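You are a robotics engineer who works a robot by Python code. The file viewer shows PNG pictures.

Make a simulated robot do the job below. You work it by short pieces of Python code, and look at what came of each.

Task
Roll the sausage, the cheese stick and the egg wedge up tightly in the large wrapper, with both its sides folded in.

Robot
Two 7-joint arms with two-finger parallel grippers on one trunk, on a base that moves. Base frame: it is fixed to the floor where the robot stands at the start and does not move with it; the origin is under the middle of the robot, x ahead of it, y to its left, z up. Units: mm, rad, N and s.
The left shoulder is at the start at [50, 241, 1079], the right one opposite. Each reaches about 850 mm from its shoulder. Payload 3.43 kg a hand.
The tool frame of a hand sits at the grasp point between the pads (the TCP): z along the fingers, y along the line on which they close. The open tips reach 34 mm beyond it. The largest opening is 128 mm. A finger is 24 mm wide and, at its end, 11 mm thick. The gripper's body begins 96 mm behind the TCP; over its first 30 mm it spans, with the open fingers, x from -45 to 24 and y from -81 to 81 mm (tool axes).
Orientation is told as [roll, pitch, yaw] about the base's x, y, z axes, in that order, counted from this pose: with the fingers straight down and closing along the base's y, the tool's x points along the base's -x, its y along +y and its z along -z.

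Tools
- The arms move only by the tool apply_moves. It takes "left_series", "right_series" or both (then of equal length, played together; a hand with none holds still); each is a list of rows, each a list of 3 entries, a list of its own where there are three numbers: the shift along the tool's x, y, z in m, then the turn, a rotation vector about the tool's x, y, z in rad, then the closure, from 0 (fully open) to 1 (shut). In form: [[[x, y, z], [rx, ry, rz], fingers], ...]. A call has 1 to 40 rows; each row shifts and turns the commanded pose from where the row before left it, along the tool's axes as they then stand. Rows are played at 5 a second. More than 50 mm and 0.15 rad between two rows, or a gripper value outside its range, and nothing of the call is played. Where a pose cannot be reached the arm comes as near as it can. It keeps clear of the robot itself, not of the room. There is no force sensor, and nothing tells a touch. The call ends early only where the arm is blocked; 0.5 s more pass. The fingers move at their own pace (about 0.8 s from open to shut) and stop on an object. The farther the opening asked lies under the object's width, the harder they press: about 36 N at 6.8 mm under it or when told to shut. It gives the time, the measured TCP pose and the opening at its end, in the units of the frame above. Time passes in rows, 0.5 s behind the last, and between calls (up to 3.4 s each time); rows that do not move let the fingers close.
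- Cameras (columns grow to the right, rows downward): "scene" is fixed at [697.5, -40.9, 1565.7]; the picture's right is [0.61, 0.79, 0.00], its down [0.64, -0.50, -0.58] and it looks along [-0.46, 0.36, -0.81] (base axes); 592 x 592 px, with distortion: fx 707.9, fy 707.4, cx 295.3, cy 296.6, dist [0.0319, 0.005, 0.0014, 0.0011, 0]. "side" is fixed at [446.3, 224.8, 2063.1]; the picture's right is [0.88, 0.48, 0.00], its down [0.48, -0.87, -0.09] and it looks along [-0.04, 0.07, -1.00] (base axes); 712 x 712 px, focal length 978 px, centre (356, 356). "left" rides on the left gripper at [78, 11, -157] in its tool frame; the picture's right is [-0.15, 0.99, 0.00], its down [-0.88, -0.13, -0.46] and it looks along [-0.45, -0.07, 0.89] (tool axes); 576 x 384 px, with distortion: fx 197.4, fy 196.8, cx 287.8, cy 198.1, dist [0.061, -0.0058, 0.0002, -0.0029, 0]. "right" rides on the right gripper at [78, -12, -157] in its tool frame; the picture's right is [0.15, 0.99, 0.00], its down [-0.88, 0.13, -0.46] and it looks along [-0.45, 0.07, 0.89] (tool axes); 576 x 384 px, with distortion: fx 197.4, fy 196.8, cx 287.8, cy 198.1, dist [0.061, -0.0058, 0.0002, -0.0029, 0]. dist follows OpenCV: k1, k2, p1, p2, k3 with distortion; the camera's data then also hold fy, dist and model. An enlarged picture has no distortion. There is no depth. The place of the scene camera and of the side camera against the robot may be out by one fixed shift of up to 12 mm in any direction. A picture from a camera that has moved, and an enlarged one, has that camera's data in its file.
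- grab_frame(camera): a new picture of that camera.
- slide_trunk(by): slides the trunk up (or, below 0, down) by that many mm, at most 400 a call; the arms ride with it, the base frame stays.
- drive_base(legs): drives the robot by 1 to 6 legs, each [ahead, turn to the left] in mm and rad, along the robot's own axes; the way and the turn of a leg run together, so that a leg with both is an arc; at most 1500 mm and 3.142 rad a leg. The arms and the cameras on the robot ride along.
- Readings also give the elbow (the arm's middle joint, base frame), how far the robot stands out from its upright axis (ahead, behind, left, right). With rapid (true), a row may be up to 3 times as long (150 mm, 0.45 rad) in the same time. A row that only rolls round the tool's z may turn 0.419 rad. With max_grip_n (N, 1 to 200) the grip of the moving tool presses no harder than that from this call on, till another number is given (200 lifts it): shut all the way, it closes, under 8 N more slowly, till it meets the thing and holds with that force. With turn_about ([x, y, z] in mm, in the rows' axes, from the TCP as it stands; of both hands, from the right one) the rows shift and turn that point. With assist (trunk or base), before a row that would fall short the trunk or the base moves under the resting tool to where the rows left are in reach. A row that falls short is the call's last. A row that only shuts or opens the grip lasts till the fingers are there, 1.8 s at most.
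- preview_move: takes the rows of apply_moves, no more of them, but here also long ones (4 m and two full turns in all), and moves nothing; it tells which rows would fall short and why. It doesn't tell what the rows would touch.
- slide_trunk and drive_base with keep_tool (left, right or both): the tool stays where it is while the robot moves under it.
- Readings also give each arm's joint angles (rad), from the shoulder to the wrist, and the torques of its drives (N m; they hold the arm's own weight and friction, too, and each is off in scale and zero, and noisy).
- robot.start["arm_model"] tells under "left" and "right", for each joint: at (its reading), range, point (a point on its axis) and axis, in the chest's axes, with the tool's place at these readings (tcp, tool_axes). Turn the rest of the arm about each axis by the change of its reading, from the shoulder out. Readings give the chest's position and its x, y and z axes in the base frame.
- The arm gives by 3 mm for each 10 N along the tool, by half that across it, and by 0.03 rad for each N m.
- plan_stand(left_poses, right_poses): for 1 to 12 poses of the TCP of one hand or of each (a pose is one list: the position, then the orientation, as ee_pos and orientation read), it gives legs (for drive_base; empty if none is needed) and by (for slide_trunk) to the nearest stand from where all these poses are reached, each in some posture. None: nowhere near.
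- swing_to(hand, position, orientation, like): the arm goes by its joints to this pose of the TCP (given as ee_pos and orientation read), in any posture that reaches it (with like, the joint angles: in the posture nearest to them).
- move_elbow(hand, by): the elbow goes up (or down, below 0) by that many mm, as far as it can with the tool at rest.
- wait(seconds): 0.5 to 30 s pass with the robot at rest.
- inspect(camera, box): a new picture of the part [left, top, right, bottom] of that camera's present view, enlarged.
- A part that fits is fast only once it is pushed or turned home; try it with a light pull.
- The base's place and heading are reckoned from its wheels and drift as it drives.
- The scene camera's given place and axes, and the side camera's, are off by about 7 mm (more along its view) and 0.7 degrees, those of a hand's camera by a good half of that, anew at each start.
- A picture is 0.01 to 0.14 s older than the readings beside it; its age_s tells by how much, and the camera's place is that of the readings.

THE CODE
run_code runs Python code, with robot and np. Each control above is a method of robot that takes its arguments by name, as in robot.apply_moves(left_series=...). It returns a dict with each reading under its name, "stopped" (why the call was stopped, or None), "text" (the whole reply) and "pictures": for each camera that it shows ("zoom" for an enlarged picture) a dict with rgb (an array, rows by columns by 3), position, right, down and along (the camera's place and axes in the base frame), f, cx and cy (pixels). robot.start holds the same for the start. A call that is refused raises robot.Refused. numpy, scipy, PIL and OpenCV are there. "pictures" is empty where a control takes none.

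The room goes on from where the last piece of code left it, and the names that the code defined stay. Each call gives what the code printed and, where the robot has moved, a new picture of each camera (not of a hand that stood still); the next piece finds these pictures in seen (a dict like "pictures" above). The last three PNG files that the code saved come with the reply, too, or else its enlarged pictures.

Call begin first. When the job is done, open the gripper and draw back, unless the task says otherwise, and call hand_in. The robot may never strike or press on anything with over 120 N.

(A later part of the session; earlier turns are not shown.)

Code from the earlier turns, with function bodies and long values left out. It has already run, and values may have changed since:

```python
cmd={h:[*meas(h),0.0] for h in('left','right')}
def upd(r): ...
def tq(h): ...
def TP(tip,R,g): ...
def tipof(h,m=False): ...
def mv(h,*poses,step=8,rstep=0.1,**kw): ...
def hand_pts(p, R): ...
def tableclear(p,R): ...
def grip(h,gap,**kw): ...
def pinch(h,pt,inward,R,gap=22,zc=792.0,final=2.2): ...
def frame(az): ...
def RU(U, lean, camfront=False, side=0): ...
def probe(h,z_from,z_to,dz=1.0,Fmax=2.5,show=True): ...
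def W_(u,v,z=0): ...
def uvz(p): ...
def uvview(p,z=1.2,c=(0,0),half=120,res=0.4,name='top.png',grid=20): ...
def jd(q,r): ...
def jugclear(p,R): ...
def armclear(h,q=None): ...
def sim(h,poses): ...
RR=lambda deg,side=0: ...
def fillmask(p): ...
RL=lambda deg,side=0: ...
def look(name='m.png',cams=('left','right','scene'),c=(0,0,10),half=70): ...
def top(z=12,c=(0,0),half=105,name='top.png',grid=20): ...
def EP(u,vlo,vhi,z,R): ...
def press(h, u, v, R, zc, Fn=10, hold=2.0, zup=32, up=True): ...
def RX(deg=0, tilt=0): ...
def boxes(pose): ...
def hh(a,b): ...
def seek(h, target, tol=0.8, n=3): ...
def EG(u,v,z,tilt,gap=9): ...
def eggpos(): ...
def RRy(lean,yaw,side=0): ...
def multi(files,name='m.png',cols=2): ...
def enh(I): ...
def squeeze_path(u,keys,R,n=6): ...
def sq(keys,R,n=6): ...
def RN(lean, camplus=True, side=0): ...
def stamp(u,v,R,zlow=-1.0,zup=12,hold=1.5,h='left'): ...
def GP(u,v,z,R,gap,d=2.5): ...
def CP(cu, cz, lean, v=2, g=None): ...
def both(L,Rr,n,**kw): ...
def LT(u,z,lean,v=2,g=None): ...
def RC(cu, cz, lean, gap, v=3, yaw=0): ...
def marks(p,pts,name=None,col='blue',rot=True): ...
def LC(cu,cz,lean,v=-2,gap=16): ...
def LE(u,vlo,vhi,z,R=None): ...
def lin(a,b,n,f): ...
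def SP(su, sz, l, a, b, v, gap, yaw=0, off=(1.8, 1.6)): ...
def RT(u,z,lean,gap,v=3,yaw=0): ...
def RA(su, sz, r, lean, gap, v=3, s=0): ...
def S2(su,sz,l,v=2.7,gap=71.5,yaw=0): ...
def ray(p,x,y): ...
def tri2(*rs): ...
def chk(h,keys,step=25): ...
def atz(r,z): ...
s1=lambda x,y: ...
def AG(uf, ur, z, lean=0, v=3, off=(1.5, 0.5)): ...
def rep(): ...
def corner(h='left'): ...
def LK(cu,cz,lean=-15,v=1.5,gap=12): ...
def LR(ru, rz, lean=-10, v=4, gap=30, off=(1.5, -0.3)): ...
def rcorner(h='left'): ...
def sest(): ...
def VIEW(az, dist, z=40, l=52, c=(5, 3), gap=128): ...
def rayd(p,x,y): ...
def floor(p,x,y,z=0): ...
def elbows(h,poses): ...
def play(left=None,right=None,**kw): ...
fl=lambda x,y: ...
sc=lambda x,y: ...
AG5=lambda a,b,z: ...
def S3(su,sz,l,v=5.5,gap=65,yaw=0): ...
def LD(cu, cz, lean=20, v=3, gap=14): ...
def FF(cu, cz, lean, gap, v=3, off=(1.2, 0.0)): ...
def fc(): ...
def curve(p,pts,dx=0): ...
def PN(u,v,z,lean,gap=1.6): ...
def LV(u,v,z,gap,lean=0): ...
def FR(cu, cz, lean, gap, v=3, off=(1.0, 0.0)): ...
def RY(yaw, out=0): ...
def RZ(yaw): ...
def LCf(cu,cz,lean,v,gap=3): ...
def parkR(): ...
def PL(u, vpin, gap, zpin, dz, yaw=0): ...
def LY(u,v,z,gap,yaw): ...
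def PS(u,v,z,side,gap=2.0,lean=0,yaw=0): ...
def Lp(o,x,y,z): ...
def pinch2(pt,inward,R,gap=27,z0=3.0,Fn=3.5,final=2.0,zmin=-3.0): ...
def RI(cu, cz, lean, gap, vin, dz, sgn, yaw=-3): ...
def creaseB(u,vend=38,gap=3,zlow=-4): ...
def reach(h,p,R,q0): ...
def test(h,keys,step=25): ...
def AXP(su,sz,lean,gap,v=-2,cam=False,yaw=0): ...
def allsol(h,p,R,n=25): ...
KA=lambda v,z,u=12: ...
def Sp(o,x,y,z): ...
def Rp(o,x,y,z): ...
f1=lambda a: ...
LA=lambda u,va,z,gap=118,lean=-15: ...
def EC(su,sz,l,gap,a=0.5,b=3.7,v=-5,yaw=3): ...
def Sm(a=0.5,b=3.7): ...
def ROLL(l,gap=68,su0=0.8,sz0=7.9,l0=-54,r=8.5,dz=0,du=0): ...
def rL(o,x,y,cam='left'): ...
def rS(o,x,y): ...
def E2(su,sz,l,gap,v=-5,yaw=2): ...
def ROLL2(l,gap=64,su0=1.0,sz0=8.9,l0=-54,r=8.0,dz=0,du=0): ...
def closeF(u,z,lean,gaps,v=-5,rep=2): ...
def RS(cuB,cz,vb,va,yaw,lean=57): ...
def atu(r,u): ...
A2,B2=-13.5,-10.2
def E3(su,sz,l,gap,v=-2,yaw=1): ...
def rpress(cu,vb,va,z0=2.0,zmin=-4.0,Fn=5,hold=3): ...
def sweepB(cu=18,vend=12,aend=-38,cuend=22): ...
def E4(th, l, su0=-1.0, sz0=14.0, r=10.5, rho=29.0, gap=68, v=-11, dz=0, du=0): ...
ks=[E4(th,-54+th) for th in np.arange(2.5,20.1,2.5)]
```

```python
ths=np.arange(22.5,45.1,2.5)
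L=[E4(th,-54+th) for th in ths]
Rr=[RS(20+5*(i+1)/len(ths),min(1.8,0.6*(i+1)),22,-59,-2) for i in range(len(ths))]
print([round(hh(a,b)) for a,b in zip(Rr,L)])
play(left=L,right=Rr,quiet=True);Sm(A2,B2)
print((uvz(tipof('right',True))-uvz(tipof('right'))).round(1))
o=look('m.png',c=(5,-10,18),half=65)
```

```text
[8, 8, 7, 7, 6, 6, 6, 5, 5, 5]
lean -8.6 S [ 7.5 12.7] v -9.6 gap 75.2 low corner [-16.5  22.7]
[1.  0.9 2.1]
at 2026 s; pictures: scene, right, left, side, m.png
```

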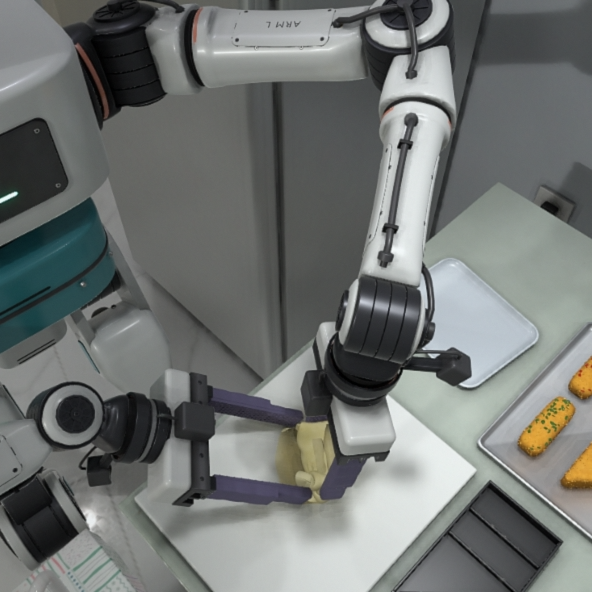

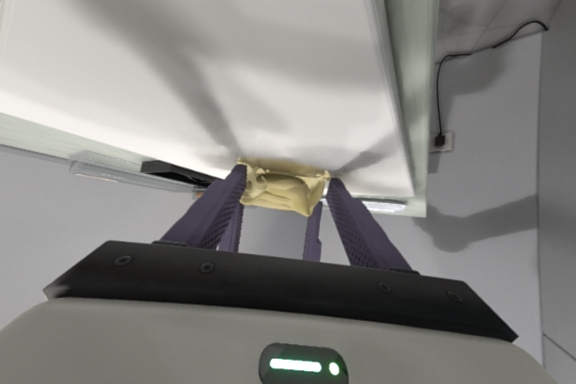

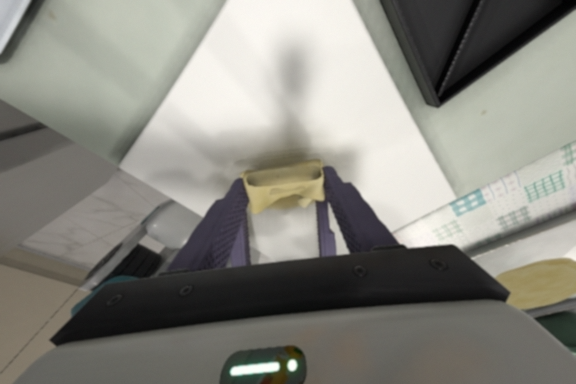

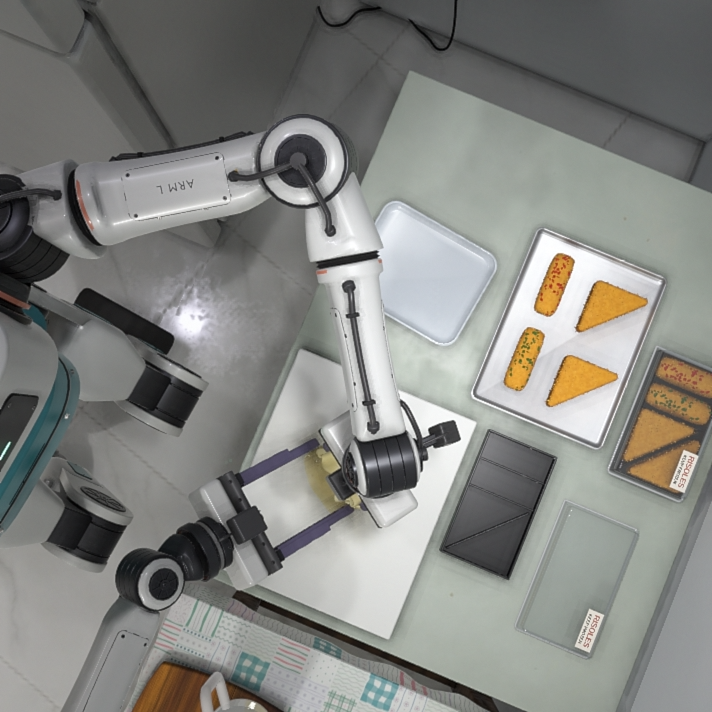

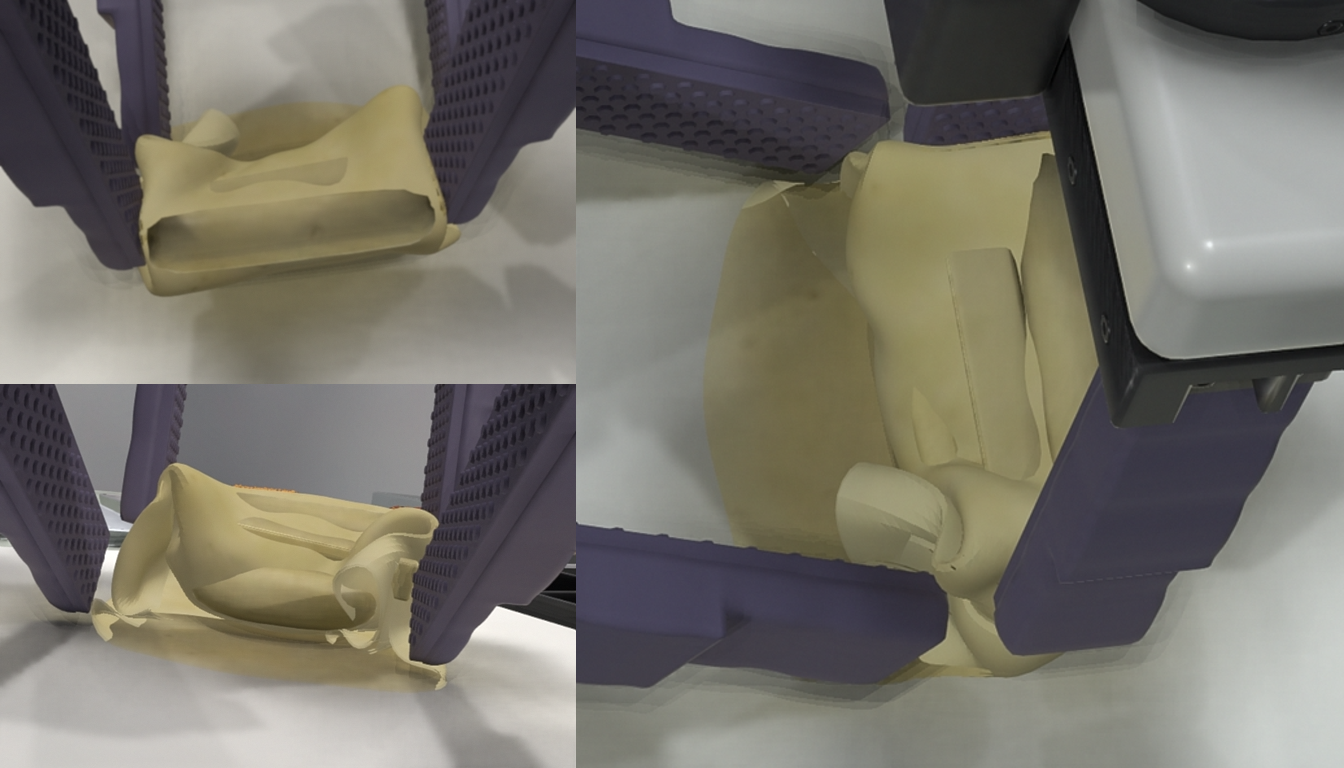

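```python
ths=np.arange(47.5,70.1,2.5)
L=[E4(th,-9-2*(i+1)/len(ths)) for i,th in enumerate(ths)]
Rr=[RS(25+0.5*(i+1)/len(ths),1.8,22,-59,-2) for i in range(len(ths))]
print([round(hh(a,b)) for a,b in zip(Rr,L)])
play(left=L,right=Rr,quiet=True);Sm(A2,B2)
print((uvz(tipof('right',True))-uvz(tipof('right'))).round(1))
o=look('m.png',c=(10,-10,20),half=60)
```

```text
[5, 5, 5, 5, 5, 5, 5, 5, 5, 5]
lean -10.4 S [22.2 21.1] v -9.5 gap 75.2 low corner [-2.1 30.4]
[ 0.4 -0.1  1.6]
at 2028 s; pictures: scene, left, side, m.png
```

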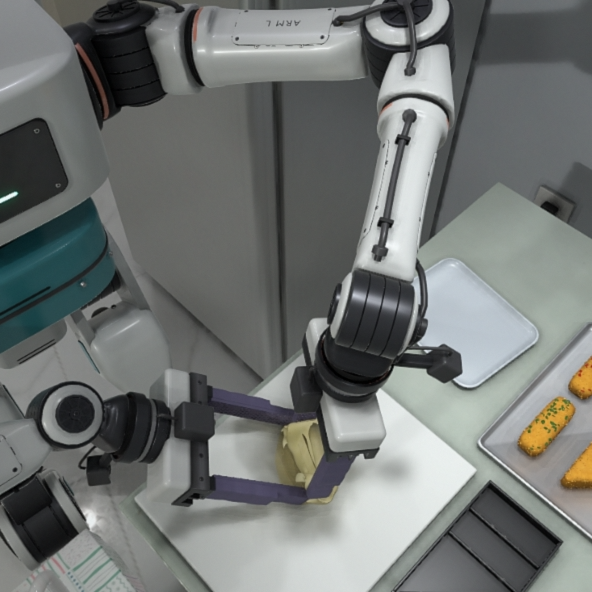

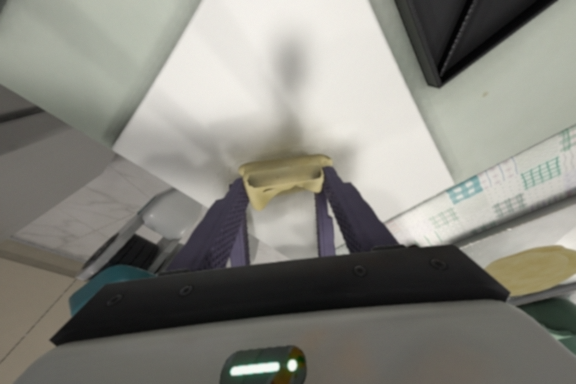

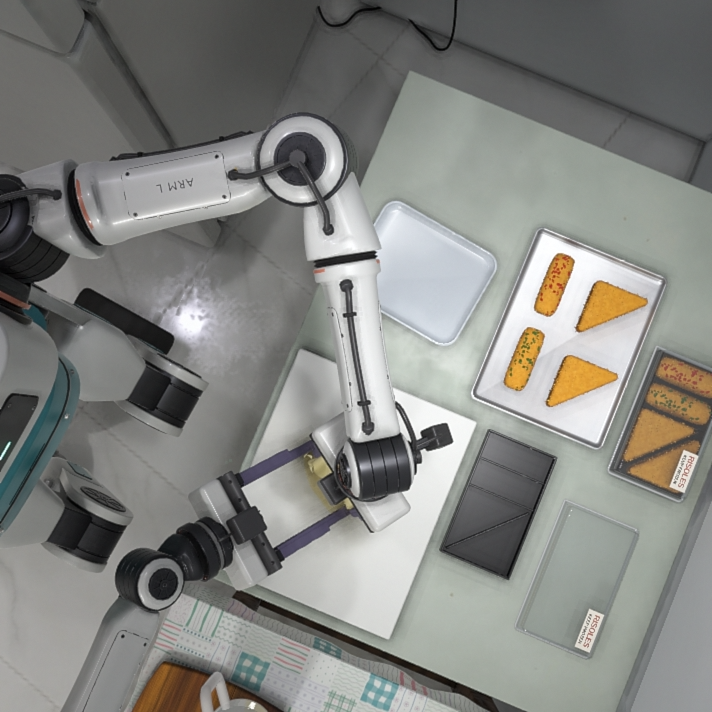

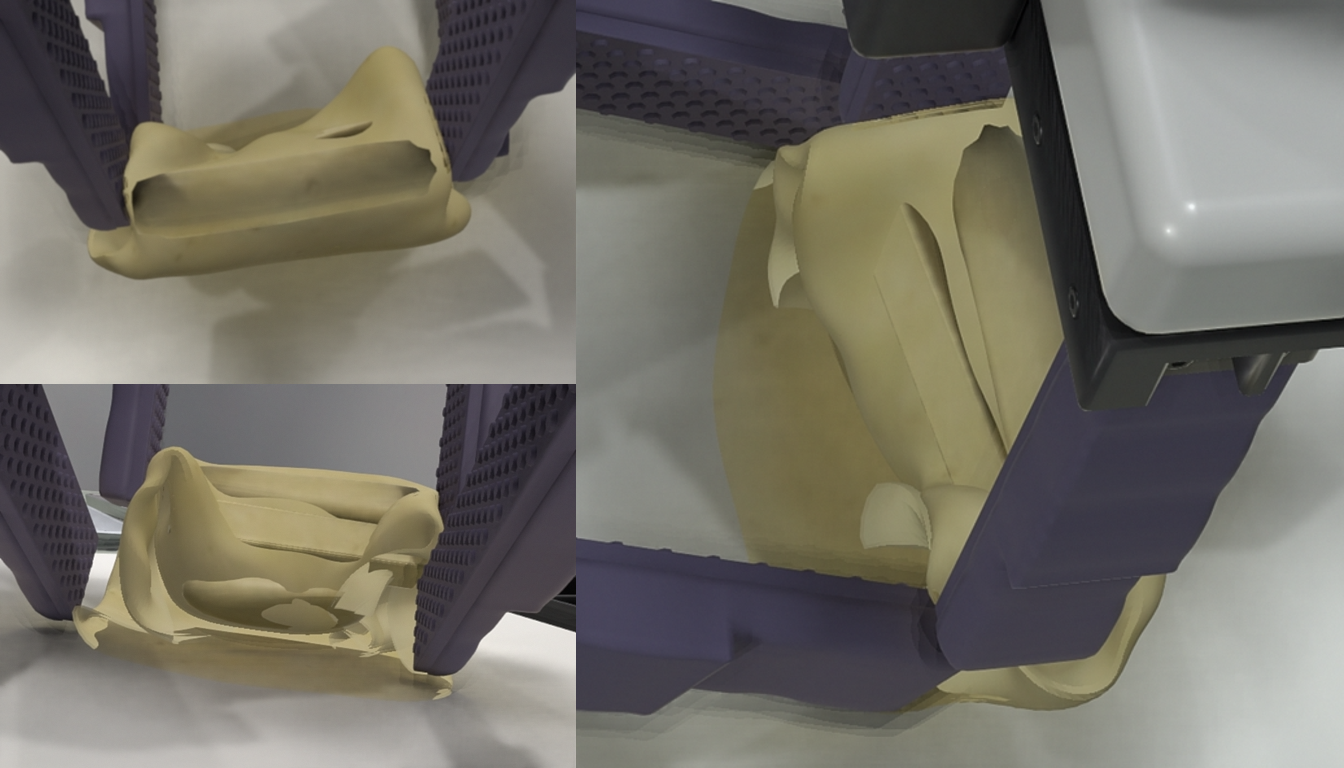

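```python
for nm,(x,y) in dict(tail=(713,385),bulgeB=(1163,585),bulgeB2=(1075,708),Acorner=(755,188)).items():
    print(nm,[atz(rS(o,x,y),z).round(1) for z in (1,8,15)])
for nm,(x,y) in dict(rearmid=(280,264),rearB=(140,278),cB=(92,238),cA=(469,215),rearA=(440,243)).items():
    print(nm,[atz(rL(o,x,y,'left'),z).round(1) for z in (1,8,15)])
for nm,(x,y) in dict(eggA=(184,595),egglow=(300,632),eggtop=(240,580),tail=(300,686)).items():
    print(nm,[atz(rL(o,x,y,'right'),z).round(1) for z in (1,4,12,20)])
```

```text
tail [array([ 48.3, -24.1,   1. ]), array([ 48.5, -21.2,   8. ]), array([ 48.7, -18.3,  15. ])]
bulgeB [array([-17.2,  19. ,   1. ]), array([-16.4,  21.6,   8. ]), array([-15.6,  24.1,  15. ])]
bulgeB2 [array([-0.2, 36.3,  1. ]), array([ 0.4, 38.7,  8. ]), array([ 1.1, 41.1, 15. ])]
Acorner [array([ 37.1, -57.1,   1. ]), array([ 37.4, -53.9,   8. ]), array([ 37.7, -50.6,  15. ])]
rearmid [array([-1.6, -6.7,  1. ]), array([-5. , -6.4,  8. ]), array([-8.4, -6.2, 15. ])]
rearB [array([-0.7, 31.4,  1. ]), array([-4.1, 30.3,  8. ]), array([-7.6, 29.2, 15. ])]
cB [array([13.2, 44.7,  1. ]), array([ 9.3, 43.1,  8. ]), array([ 5.4, 41.6, 15. ])]
cA [array([  6.2, -61.1,   1. ]), array([  2.5, -59. ,   8. ]), array([ -1.1, -56.9,  15. ])]
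rearA [array([ -1.2, -51. ,   1. ]), array([ -4.6, -49.2,   8. ]), array([ -8. , -47.5,  15. ])]
eggA [array([-38.2, -40.5,   1. ]), array([-23. , -39.1,   4. ]), array([ 17.5, -35.4,  12. ]), array([ 58.1, -31.7,  20. ])]
egglow [array([-7.4, -3.5,  1. ]), array([ 6. , -4.3,  4. ]), array([41.6, -6.5, 12. ]), array([77.2, -8.7, 20. ])]
eggtop [array([-81.9, -24.1,   1. ]), array([-64.1, -23.7,   4. ]), array([-16.6, -22.6,  12. ]), array([ 30.9, -21.5,  20. ])]
tail [array([45.8, -5.1,  1. ]), array([56. , -5.8,  4. ]), array([83.2, -7.8, 12. ]), array([110.3,  -9.7,  20. ])]
at 2028 s; pictures: none, as the robot has not moved
```

```python
for th,l in [(80,-11),(90,-11),(100,-11),(110,-11),(120,-11)]:
    p=E4(th,l);print(th,l,uvz(p[0]+34*p[1][:,2]).round(1),[(c,round(hh(RS(c,1.8,22,-59,-2),p))) for c in (28,32,36,40,45,50,56,62)])
```

```text
80 -11 [ 16.1 -11.   33. ] [(28, 4), (32, 5), (36, 7), (40, 9), (45, 12), (50, 14), (56, 18), (62, 22)]
90 -11 [ 22.9 -11.   33.7] [(28, 1), (32, 3), (36, 5), (40, 7), (45, 9), (50, 11), (56, 15), (62, 18)]
100 -11 [ 29.8 -11.   33.6] [(28, 0), (32, 0), (36, 2), (40, 4), (45, 6), (50, 8), (56, 11), (62, 14)]
110 -11 [ 36.5 -11.   32.6] [(28, 0), (32, 0), (36, 0), (40, 0), (45, 2), (50, 4), (56, 7), (62, 10)]
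120 -11 [ 43.1 -11.   30.7] [(28, 0), (32, 0), (36, 0), (40, 0), (45, 0), (50, 0), (56, 3), (62, 5)]
at 2028 s; pictures: none, as the robot has not moved
```

```python
ths=np.arange(72,90.1,2)
L=[E4(th,-11) for th in ths]
cus=np.interp(ths,[70,80,90],[25.5,31,37])
Rr=[RS(c,2.5,22,-59,-2) for c in cus]
print([round(hh(a,b)) for a,b in zip(Rr,L)])
play(left=L,right=Rr,quiet=True);Sm(A2,B2)
o=look('m.png',c=(15,-10,20),half=60)
```

```text
[4, 4, 5, 5, 5, 5, 5, 5, 5, 5]
lean -10.5 S [37.3 23.3] v -8.0 gap 74.9 low corner [13.  32.5]
at 2030 s; pictures: scene, right, left, side, m.png
```

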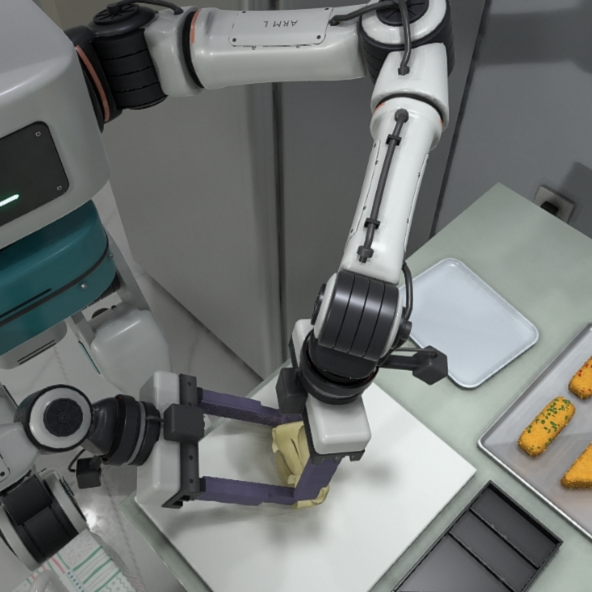

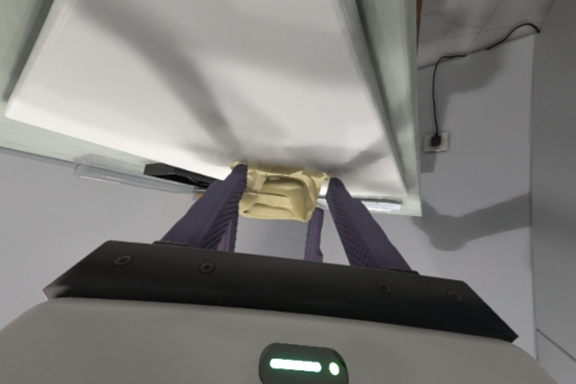

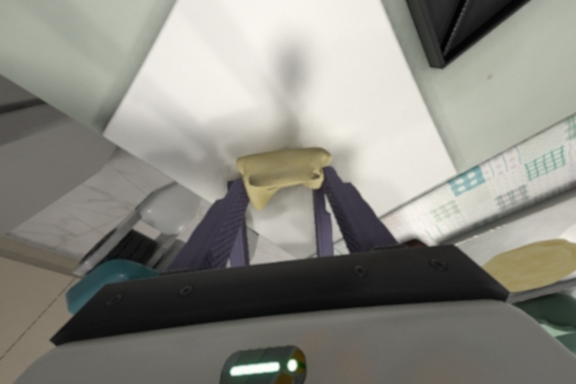

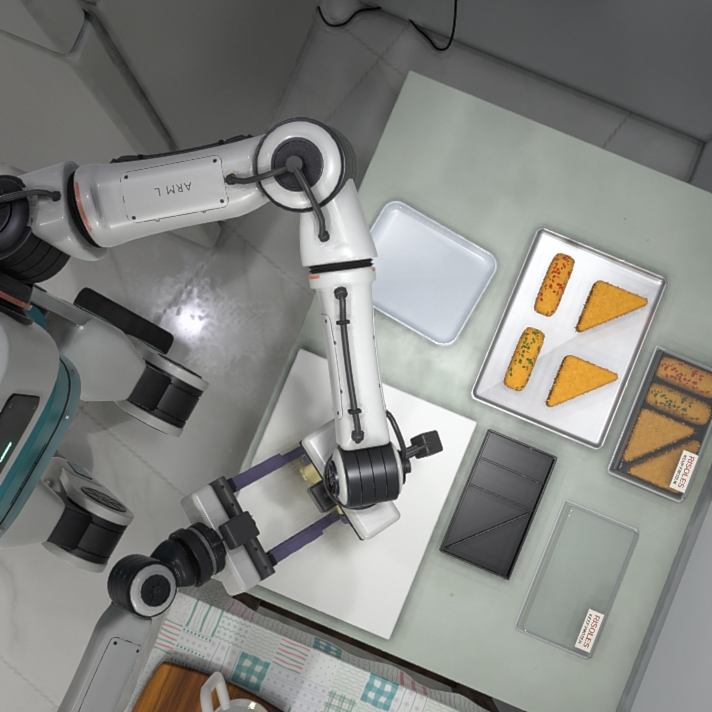

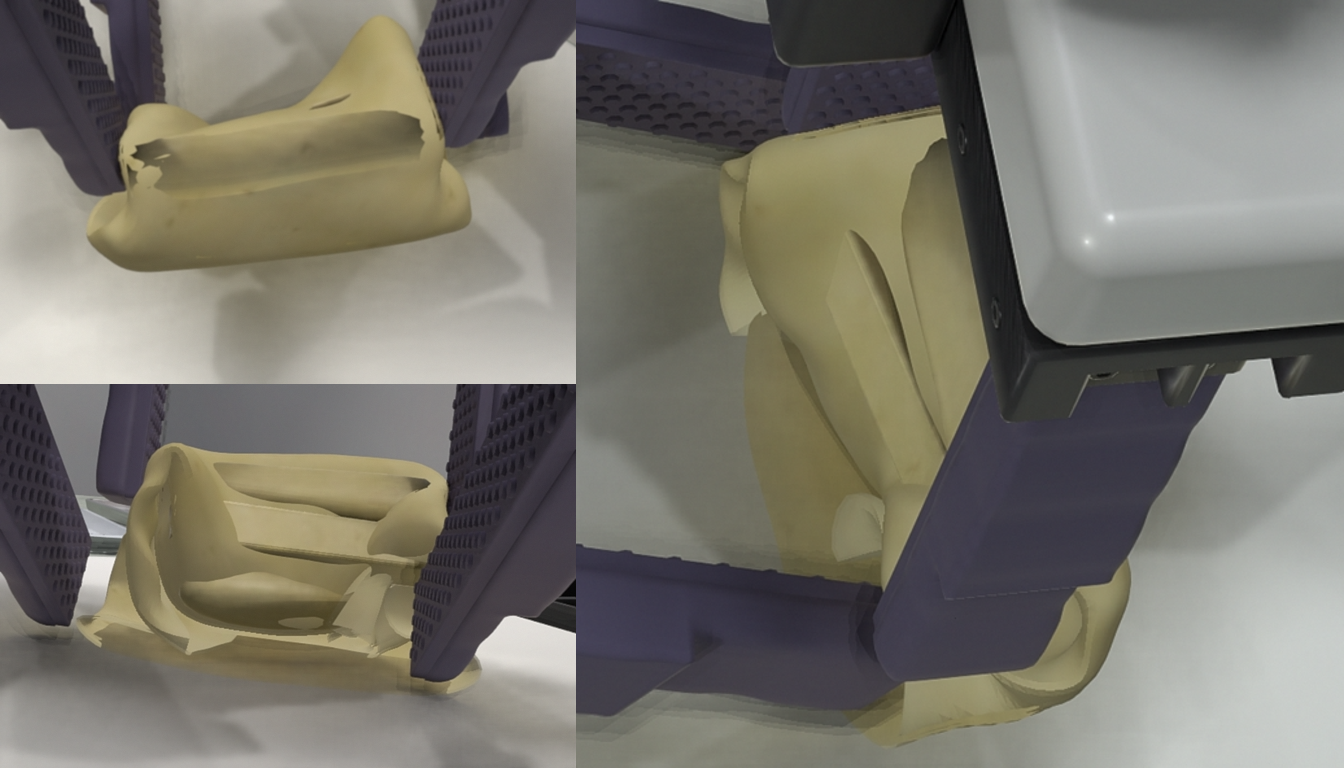

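```python
mv('right',RS(50,5,22,-59,-2),RS(70,20,22,-59,-2),step=4,quiet=True)
o=look('m1.png',c=(15,-10,20),half=60)
parkR()
o=look('m.png',cams=('left','scene'),c=(15,-10,20),half=60)
```

```text
(79, 31, 30, 66)
at 2040 s; pictures: scene, right, side, m1.png, m.png
```

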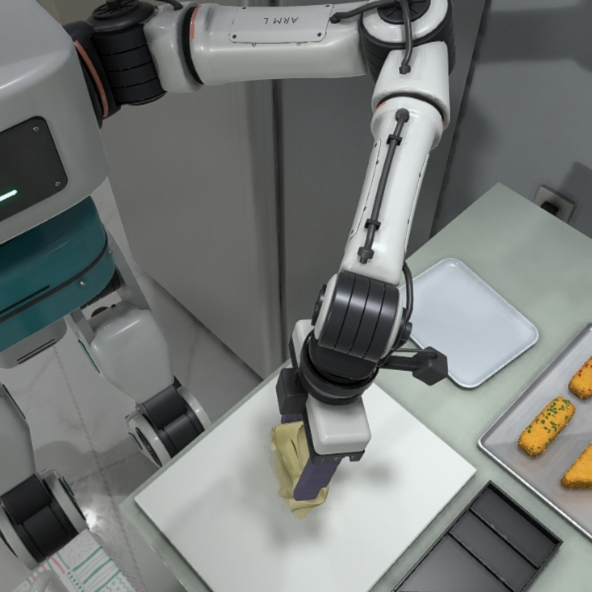

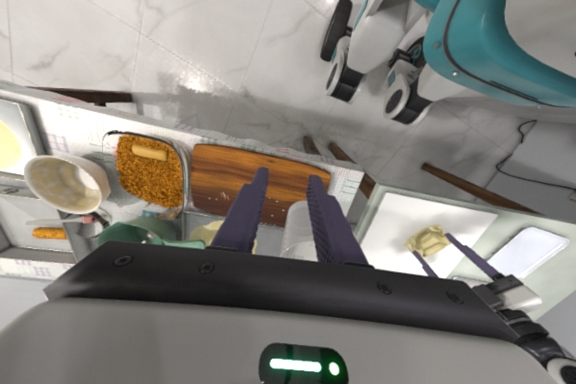

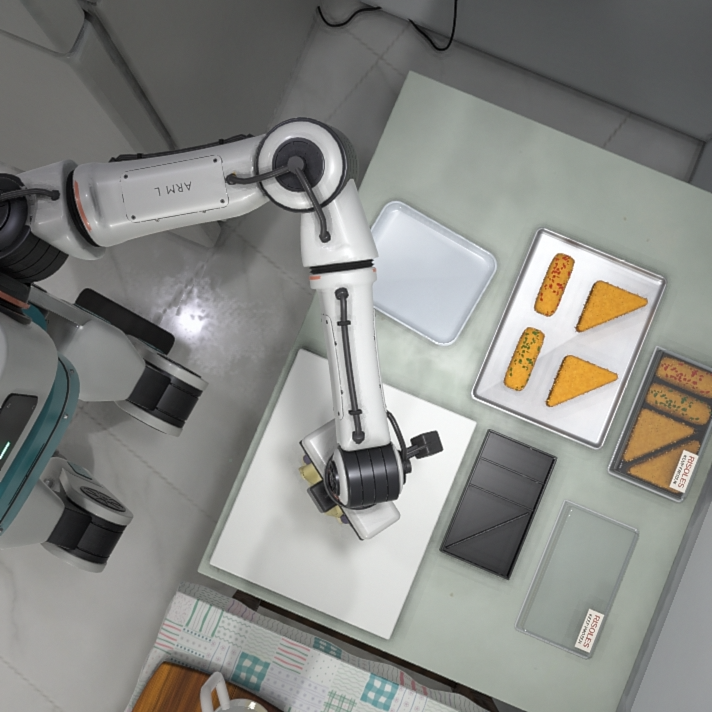

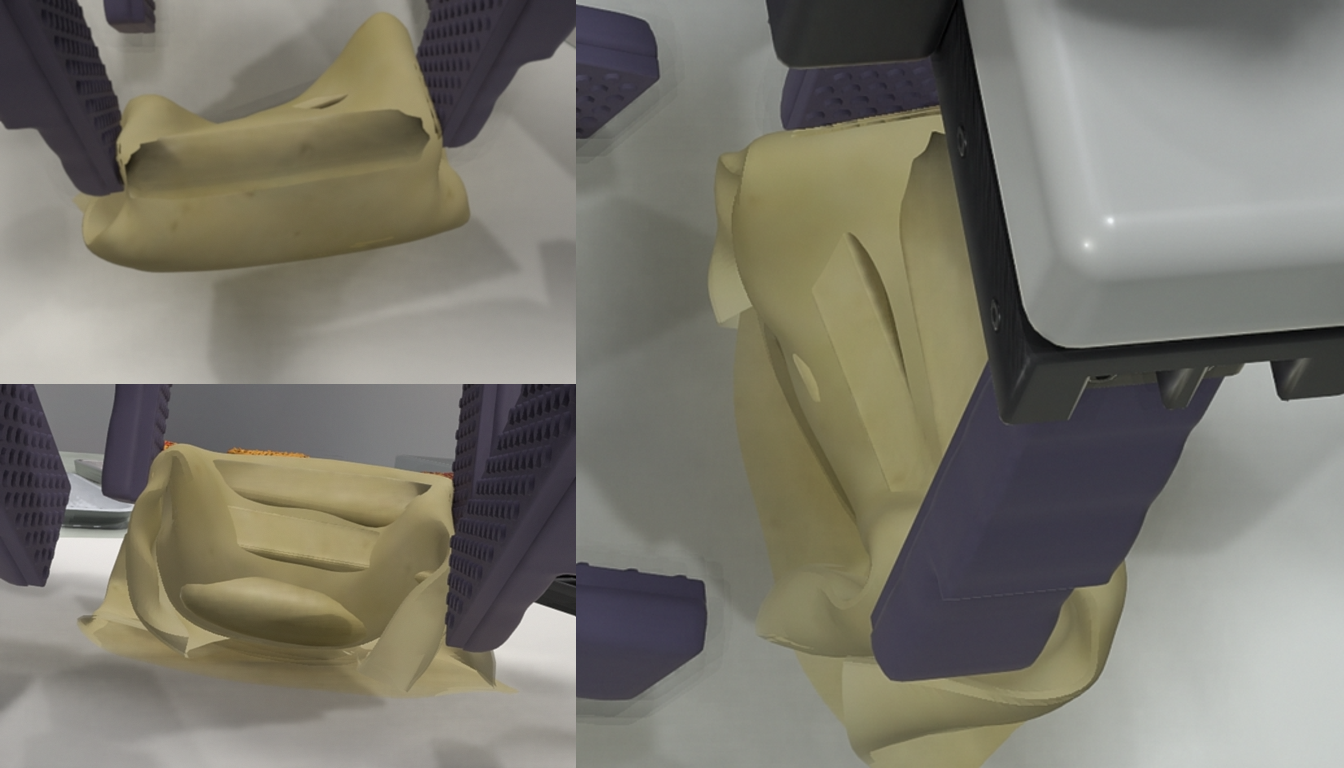

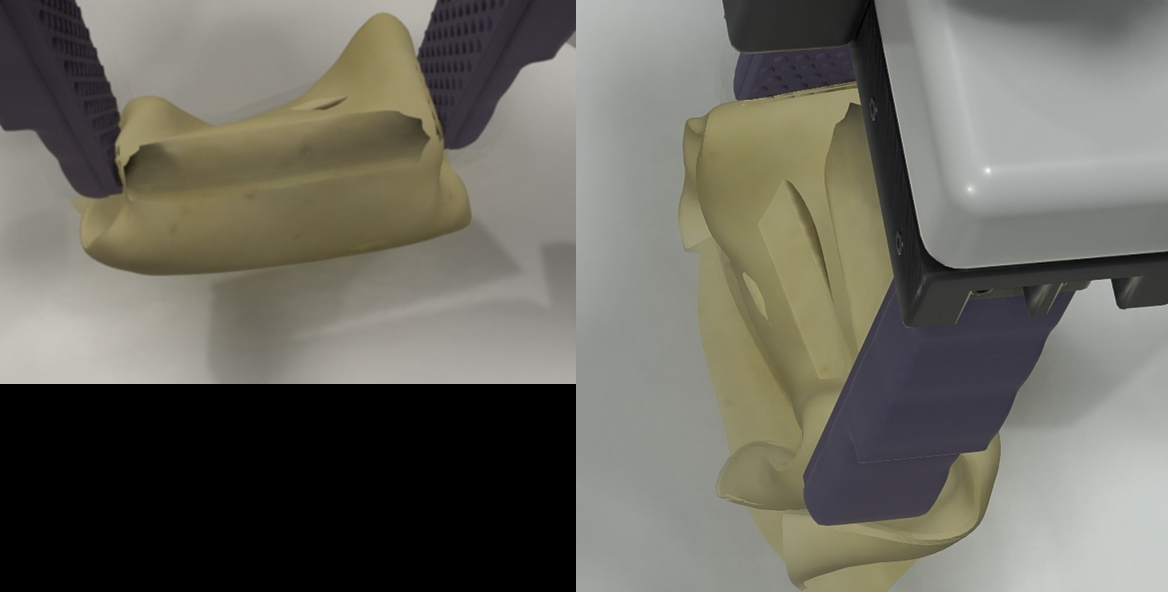

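```python
ks=[E4(90,l) for l in np.arange(-8,36.1,4)]
ps,c=chk('left',ks,step=6);print(c,len(ps))
assert c[0]>10 and c[1]>15 and c[2]>20
play(left=ps,quiet=True);Sm(A2,B2)
o=look('m.png',c=(20,-5,20),half=65)
top(15,(20,-5),75,'top.png',10);
```

```text
(103, 192, 89, 92) 12
lean 36.4 S [16.4 13.3] v -10.1 gap 75.0 low corner [25.9 23.1]
at 2043 s; pictures: scene, left, side, m.png, top.png
```

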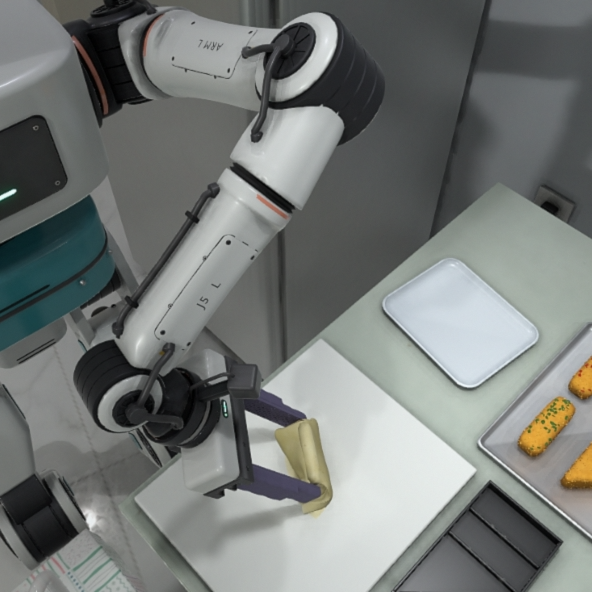

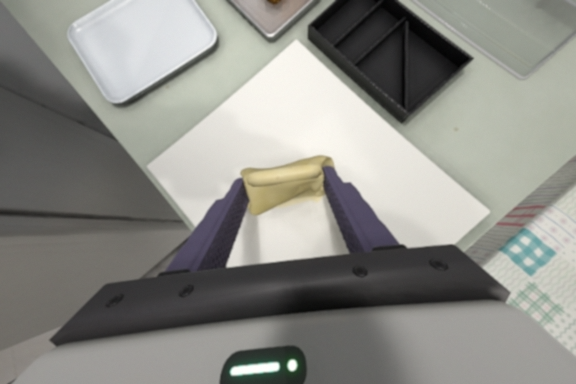

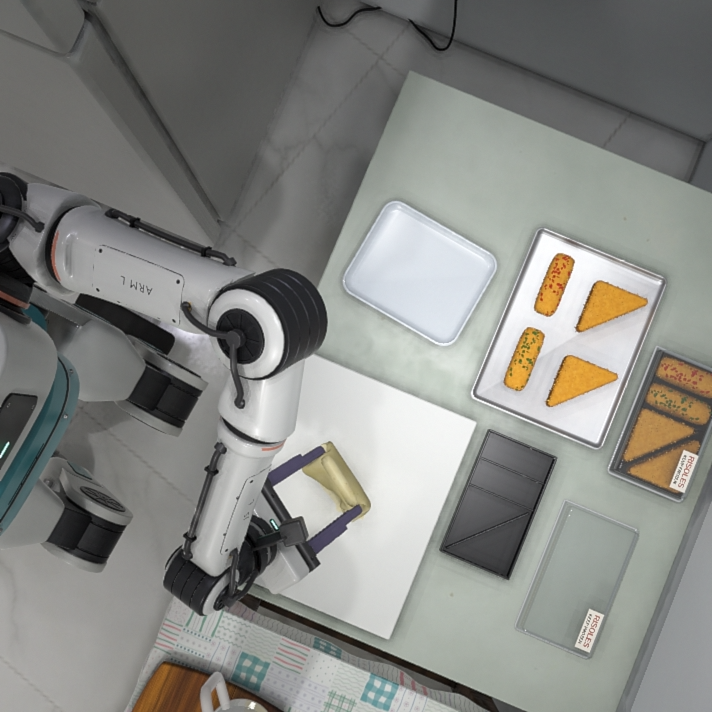

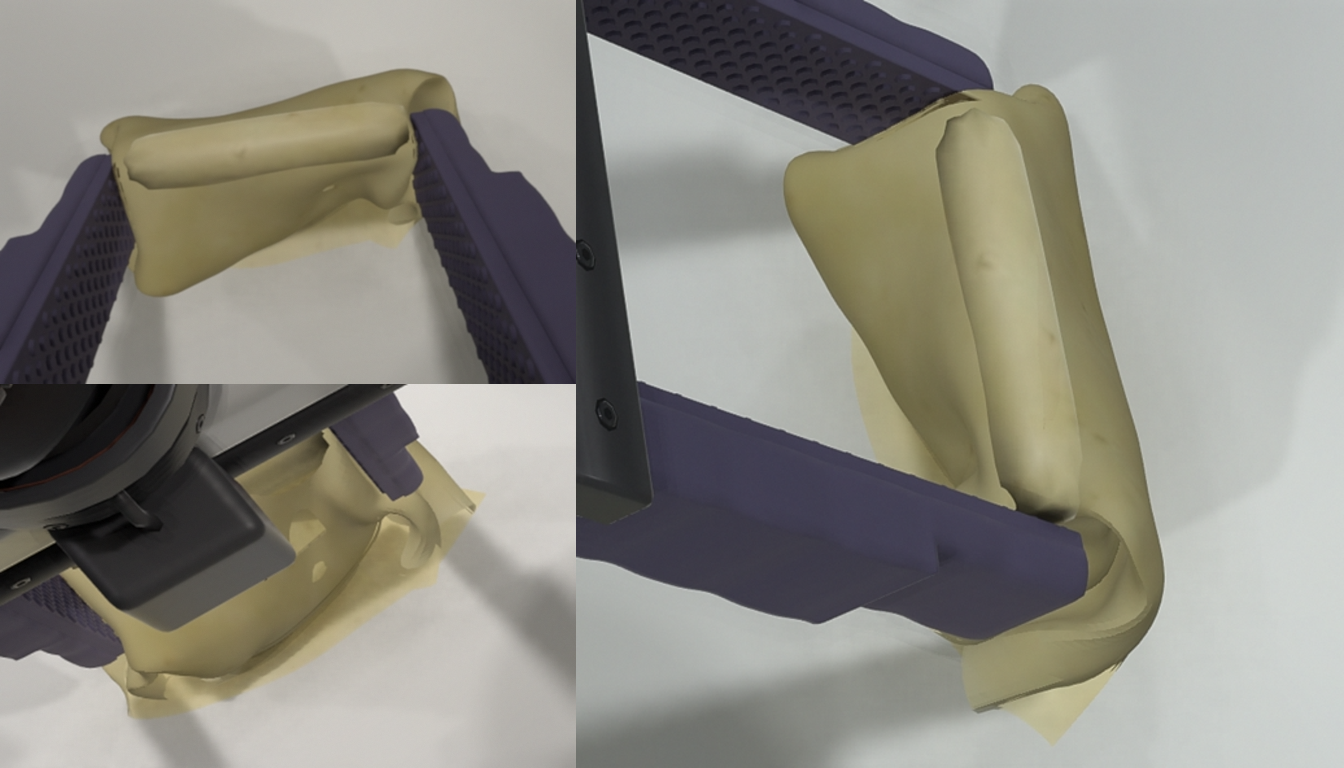

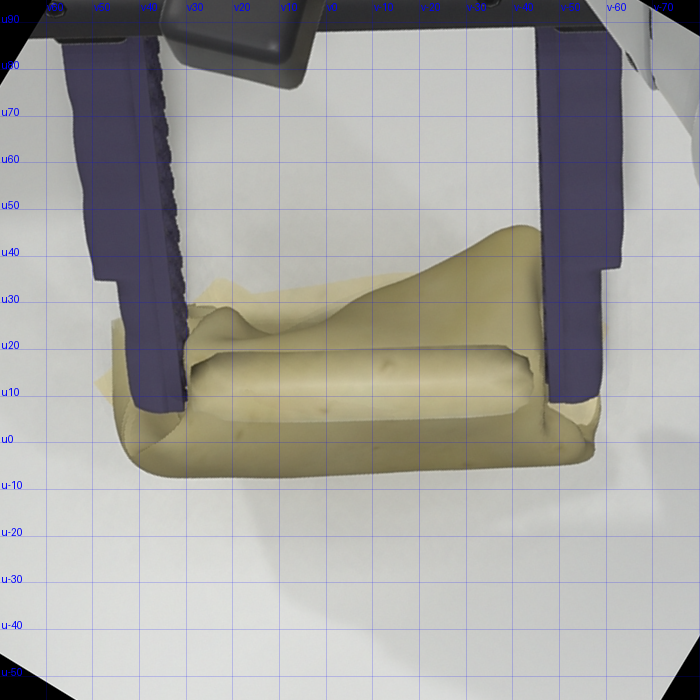

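```python
print(uvz(o['right']['position']).round(0),uvz(o['left']['position']).round(0))
for nm,(x,y) in dict(f1=(376,530),f2=(340,590),f3=(300,628),f4=(255,665),tail=(300,650),tailA=(130,714),Bc=(486,492)).items():
    print(nm,[atz(rL(o,x,y,'right'),z).round(1) for z in (1,6,12)])
print(tri2(rS(o,1163,570),rL(o,405,70,'left')))
print(tri2(rS(o,1040,87),rL(o,108,122,'left')))
print(tri2(rS(o,790,165),rL(o,150,292,'left')))
o3=look('m.png',cams=('right',),c=(15,-5,15),half=45)
o4=look('m2.png',cams=('left','scene'),c=(15,30,15),half=32)
```

```text
[535.  39. 458.] [ 65.   5. 228.]
f1 [array([ 2.9, 20.2,  1. ]), array([ 8.7, 20.4,  6. ]), array([15.7, 20.7, 12. ])]
f2 [array([17. ,  2.5,  1. ]), array([22.7,  2.9,  6. ]), array([29.5,  3.4, 12. ])]
f3 [array([ 22.5, -12.1,   1. ]), array([ 28.1, -11.5,   6. ]), array([ 34.9, -10.9,  12. ])]
f4 [array([ 26.6, -27.3,   1. ]), array([ 32.2, -26.6,   6. ]), array([ 38.9, -25.7,  12. ])]
tail [array([ 29.9, -15.5,   1. ]), array([ 35.5, -14.9,   6. ]), array([ 42.1, -14.1,  12. ])]
tailA [array([ 20. , -60.6,   1. ]), array([ 25.7, -59.6,   6. ]), array([ 32.4, -58.2,  12. ])]
Bc [array([10.6, 51.3,  1. ]), array([16.3, 51.2,  6. ]), array([23.2, 51. , 12. ])]
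(array([-9.1, 31.5, 24.3]), [1.6, 1.6])
(array([ -0.4, -50.3,  39.1]), [0.3, 0.3])
(array([ 44.9, -43.4,  35.1]), [0.5, 0.5])
at 2043 s; pictures: m.png, m2.png
```

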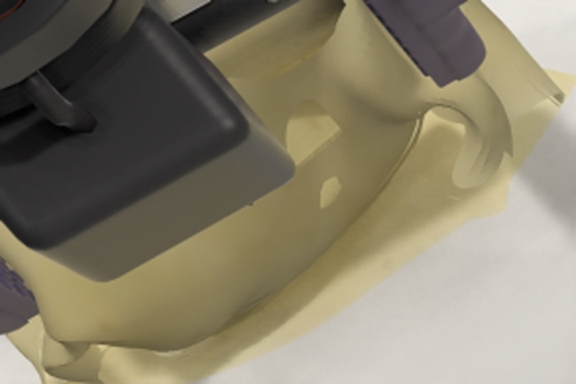

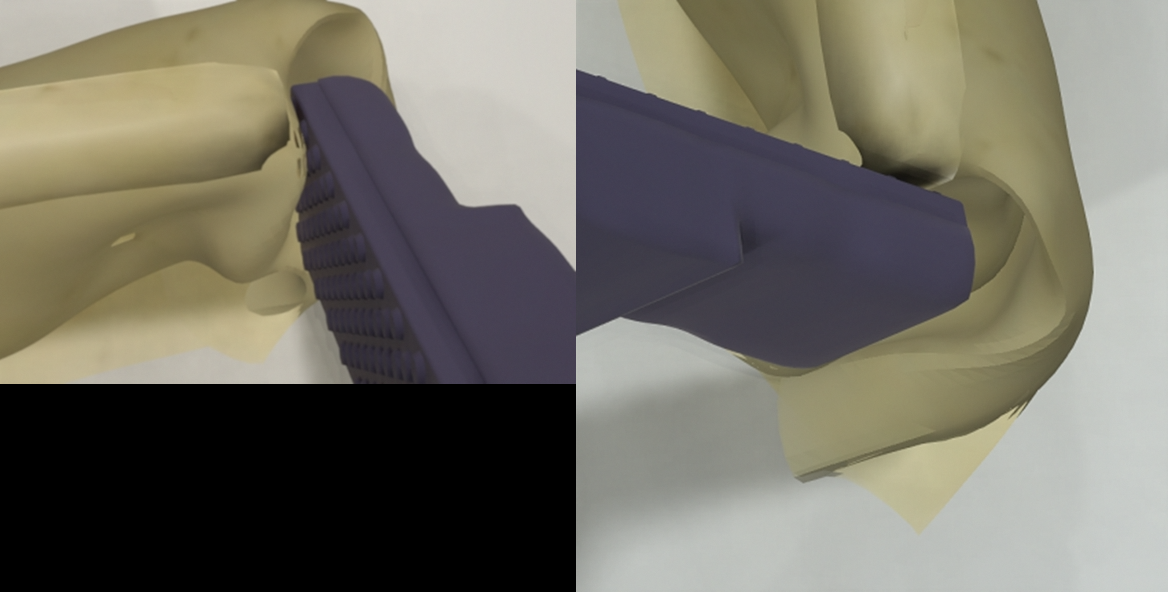

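```python
ks=[E4(th,th-54) for th in np.arange(93,112.1,3.166)]+[E4(th,58) for th in (116,120,124,128)]
ps,c=chk('left',ks,step=6);print(c,len(ps))
assert c[0]>10 and c[1]>15 and c[2]>20 and c[3]>8
play(left=ps,quiet=True);Sm(A2,B2)
o=look('m.png',c=(30,-5,18),half=65)
top(15,(30,-5),75,'top.png',10);
```

```text
(52, 152, 40, 24) 11
lean 58.3 S [31.1 10.3] v -8.4 gap 75.0 low corner [43.6 15.8]
at 2047 s; pictures: scene, left, side, m.png, top.png
```

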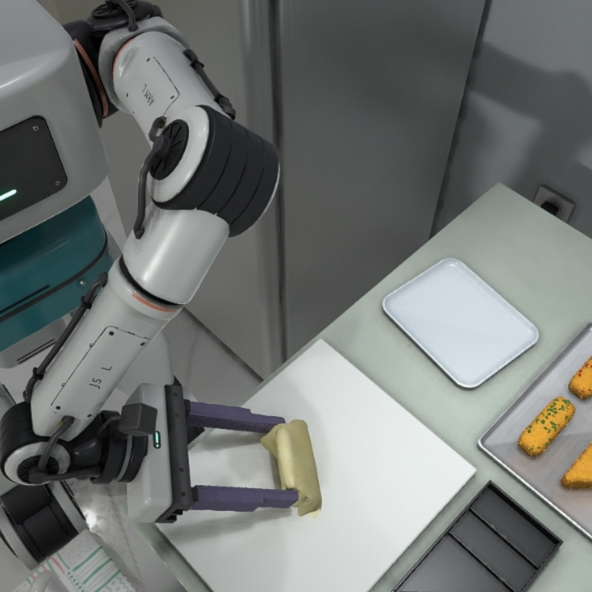

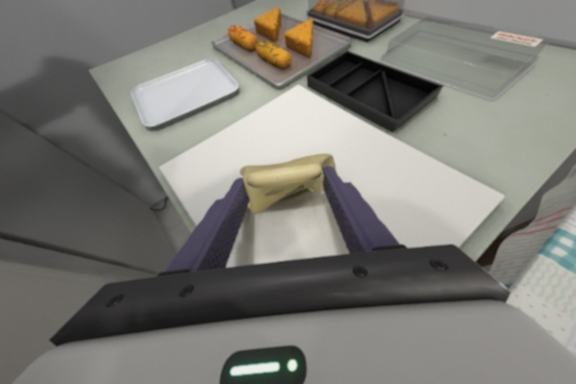

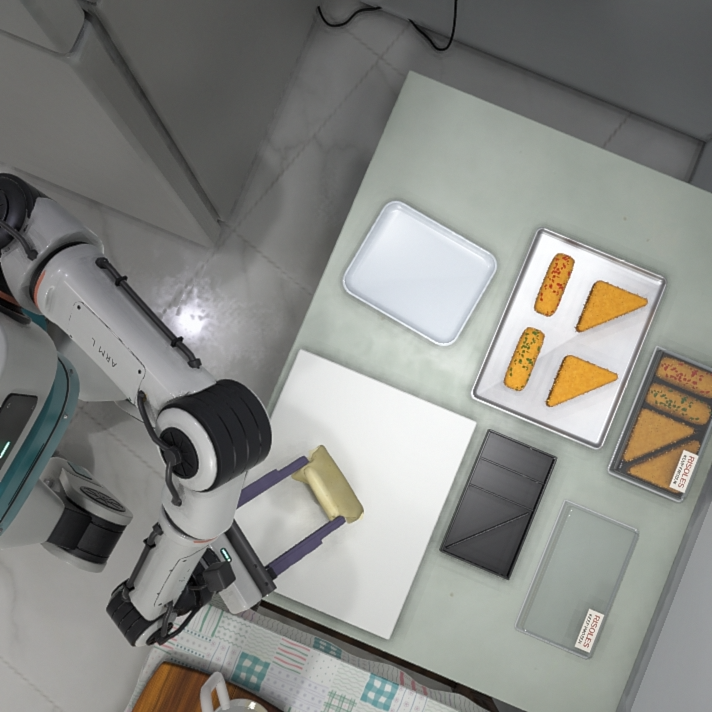

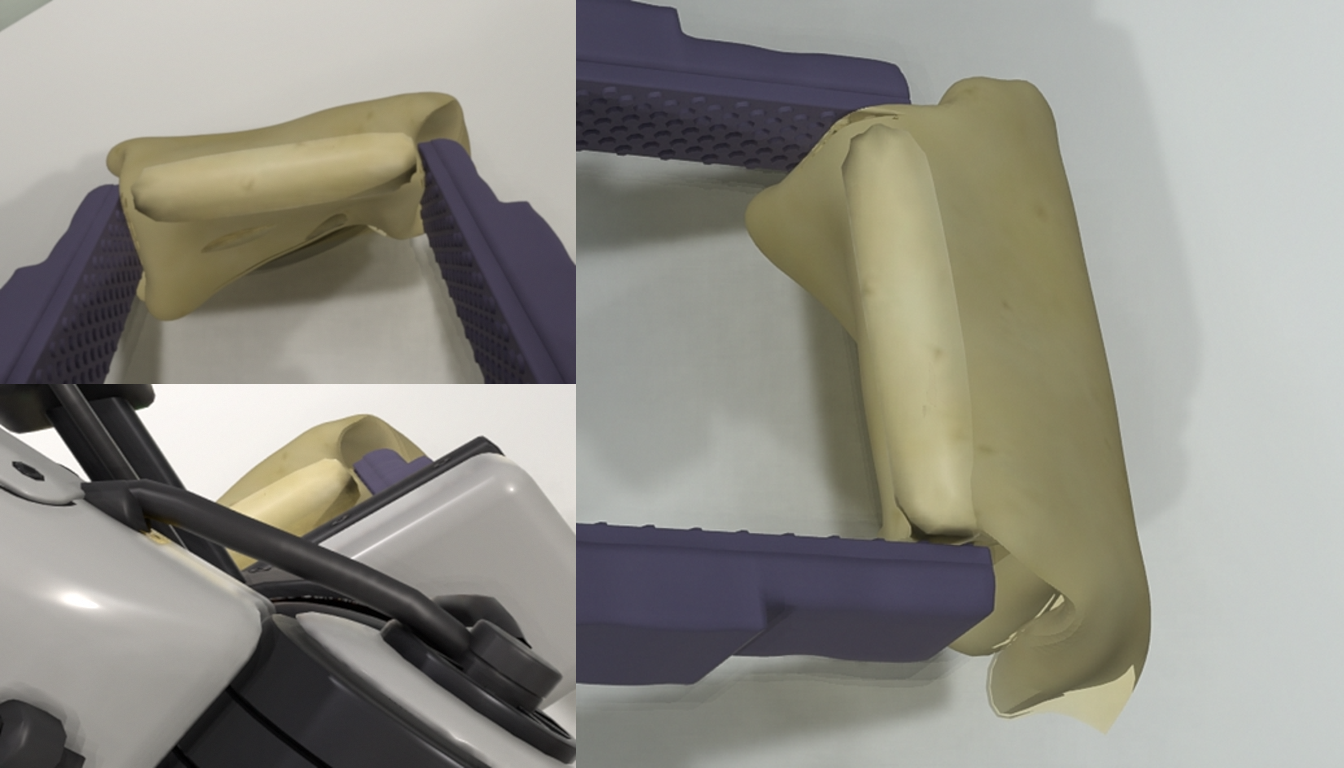

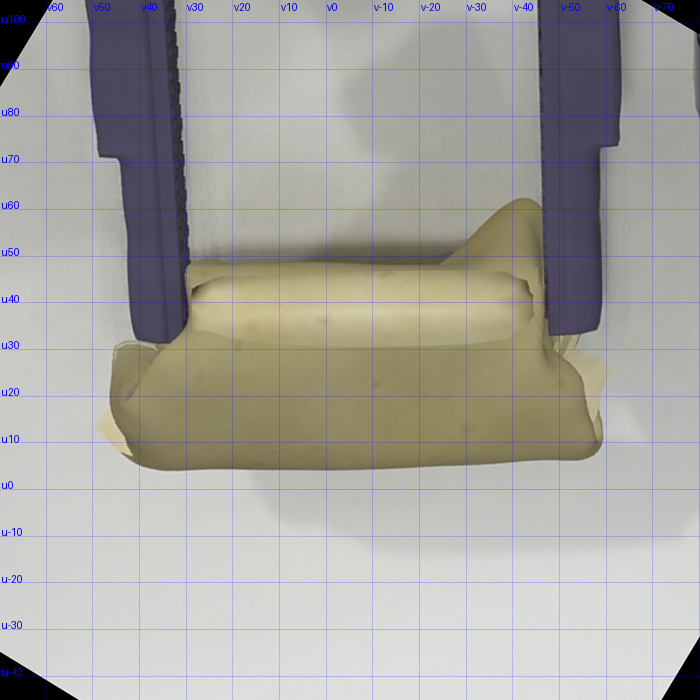

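```python
ks=[E4(th,58) for th in (132,136,140,144,148)]
ps,c=chk('left',ks,step=3);print(c,len(ps))
assert c[0]>10 and c[1]>15 and c[2]>20 and c[3]>6
play(left=ps,quiet=True);Sm(A2,B2)
o=look('m1.png',cams=('left','scene'),c=(35,-5,15),half=65)
for g in (79,84,92,104):
    mv('left',E4(148,58,gap=g),quiet=True);upd(robot.wait(seconds=0.6))
Sm(A2,B2)
o=look('m.png',cams=('left','scene'),c=(35,-5,15),half=65)
top(15,(35,-5),75,'top.png',10);
```

```text
(52, 147, 33, 17) 5
lean 58.3 S [42.7  2.7] v -9.0 gap 75.0 low corner [55.2  8.2]
lean 58.3 S [42.6  2.9] v -9.1 gap 103.8 low corner [55.   8.4]
at 2056 s; pictures: scene, left, side, m1.png, m.png, top.png
```

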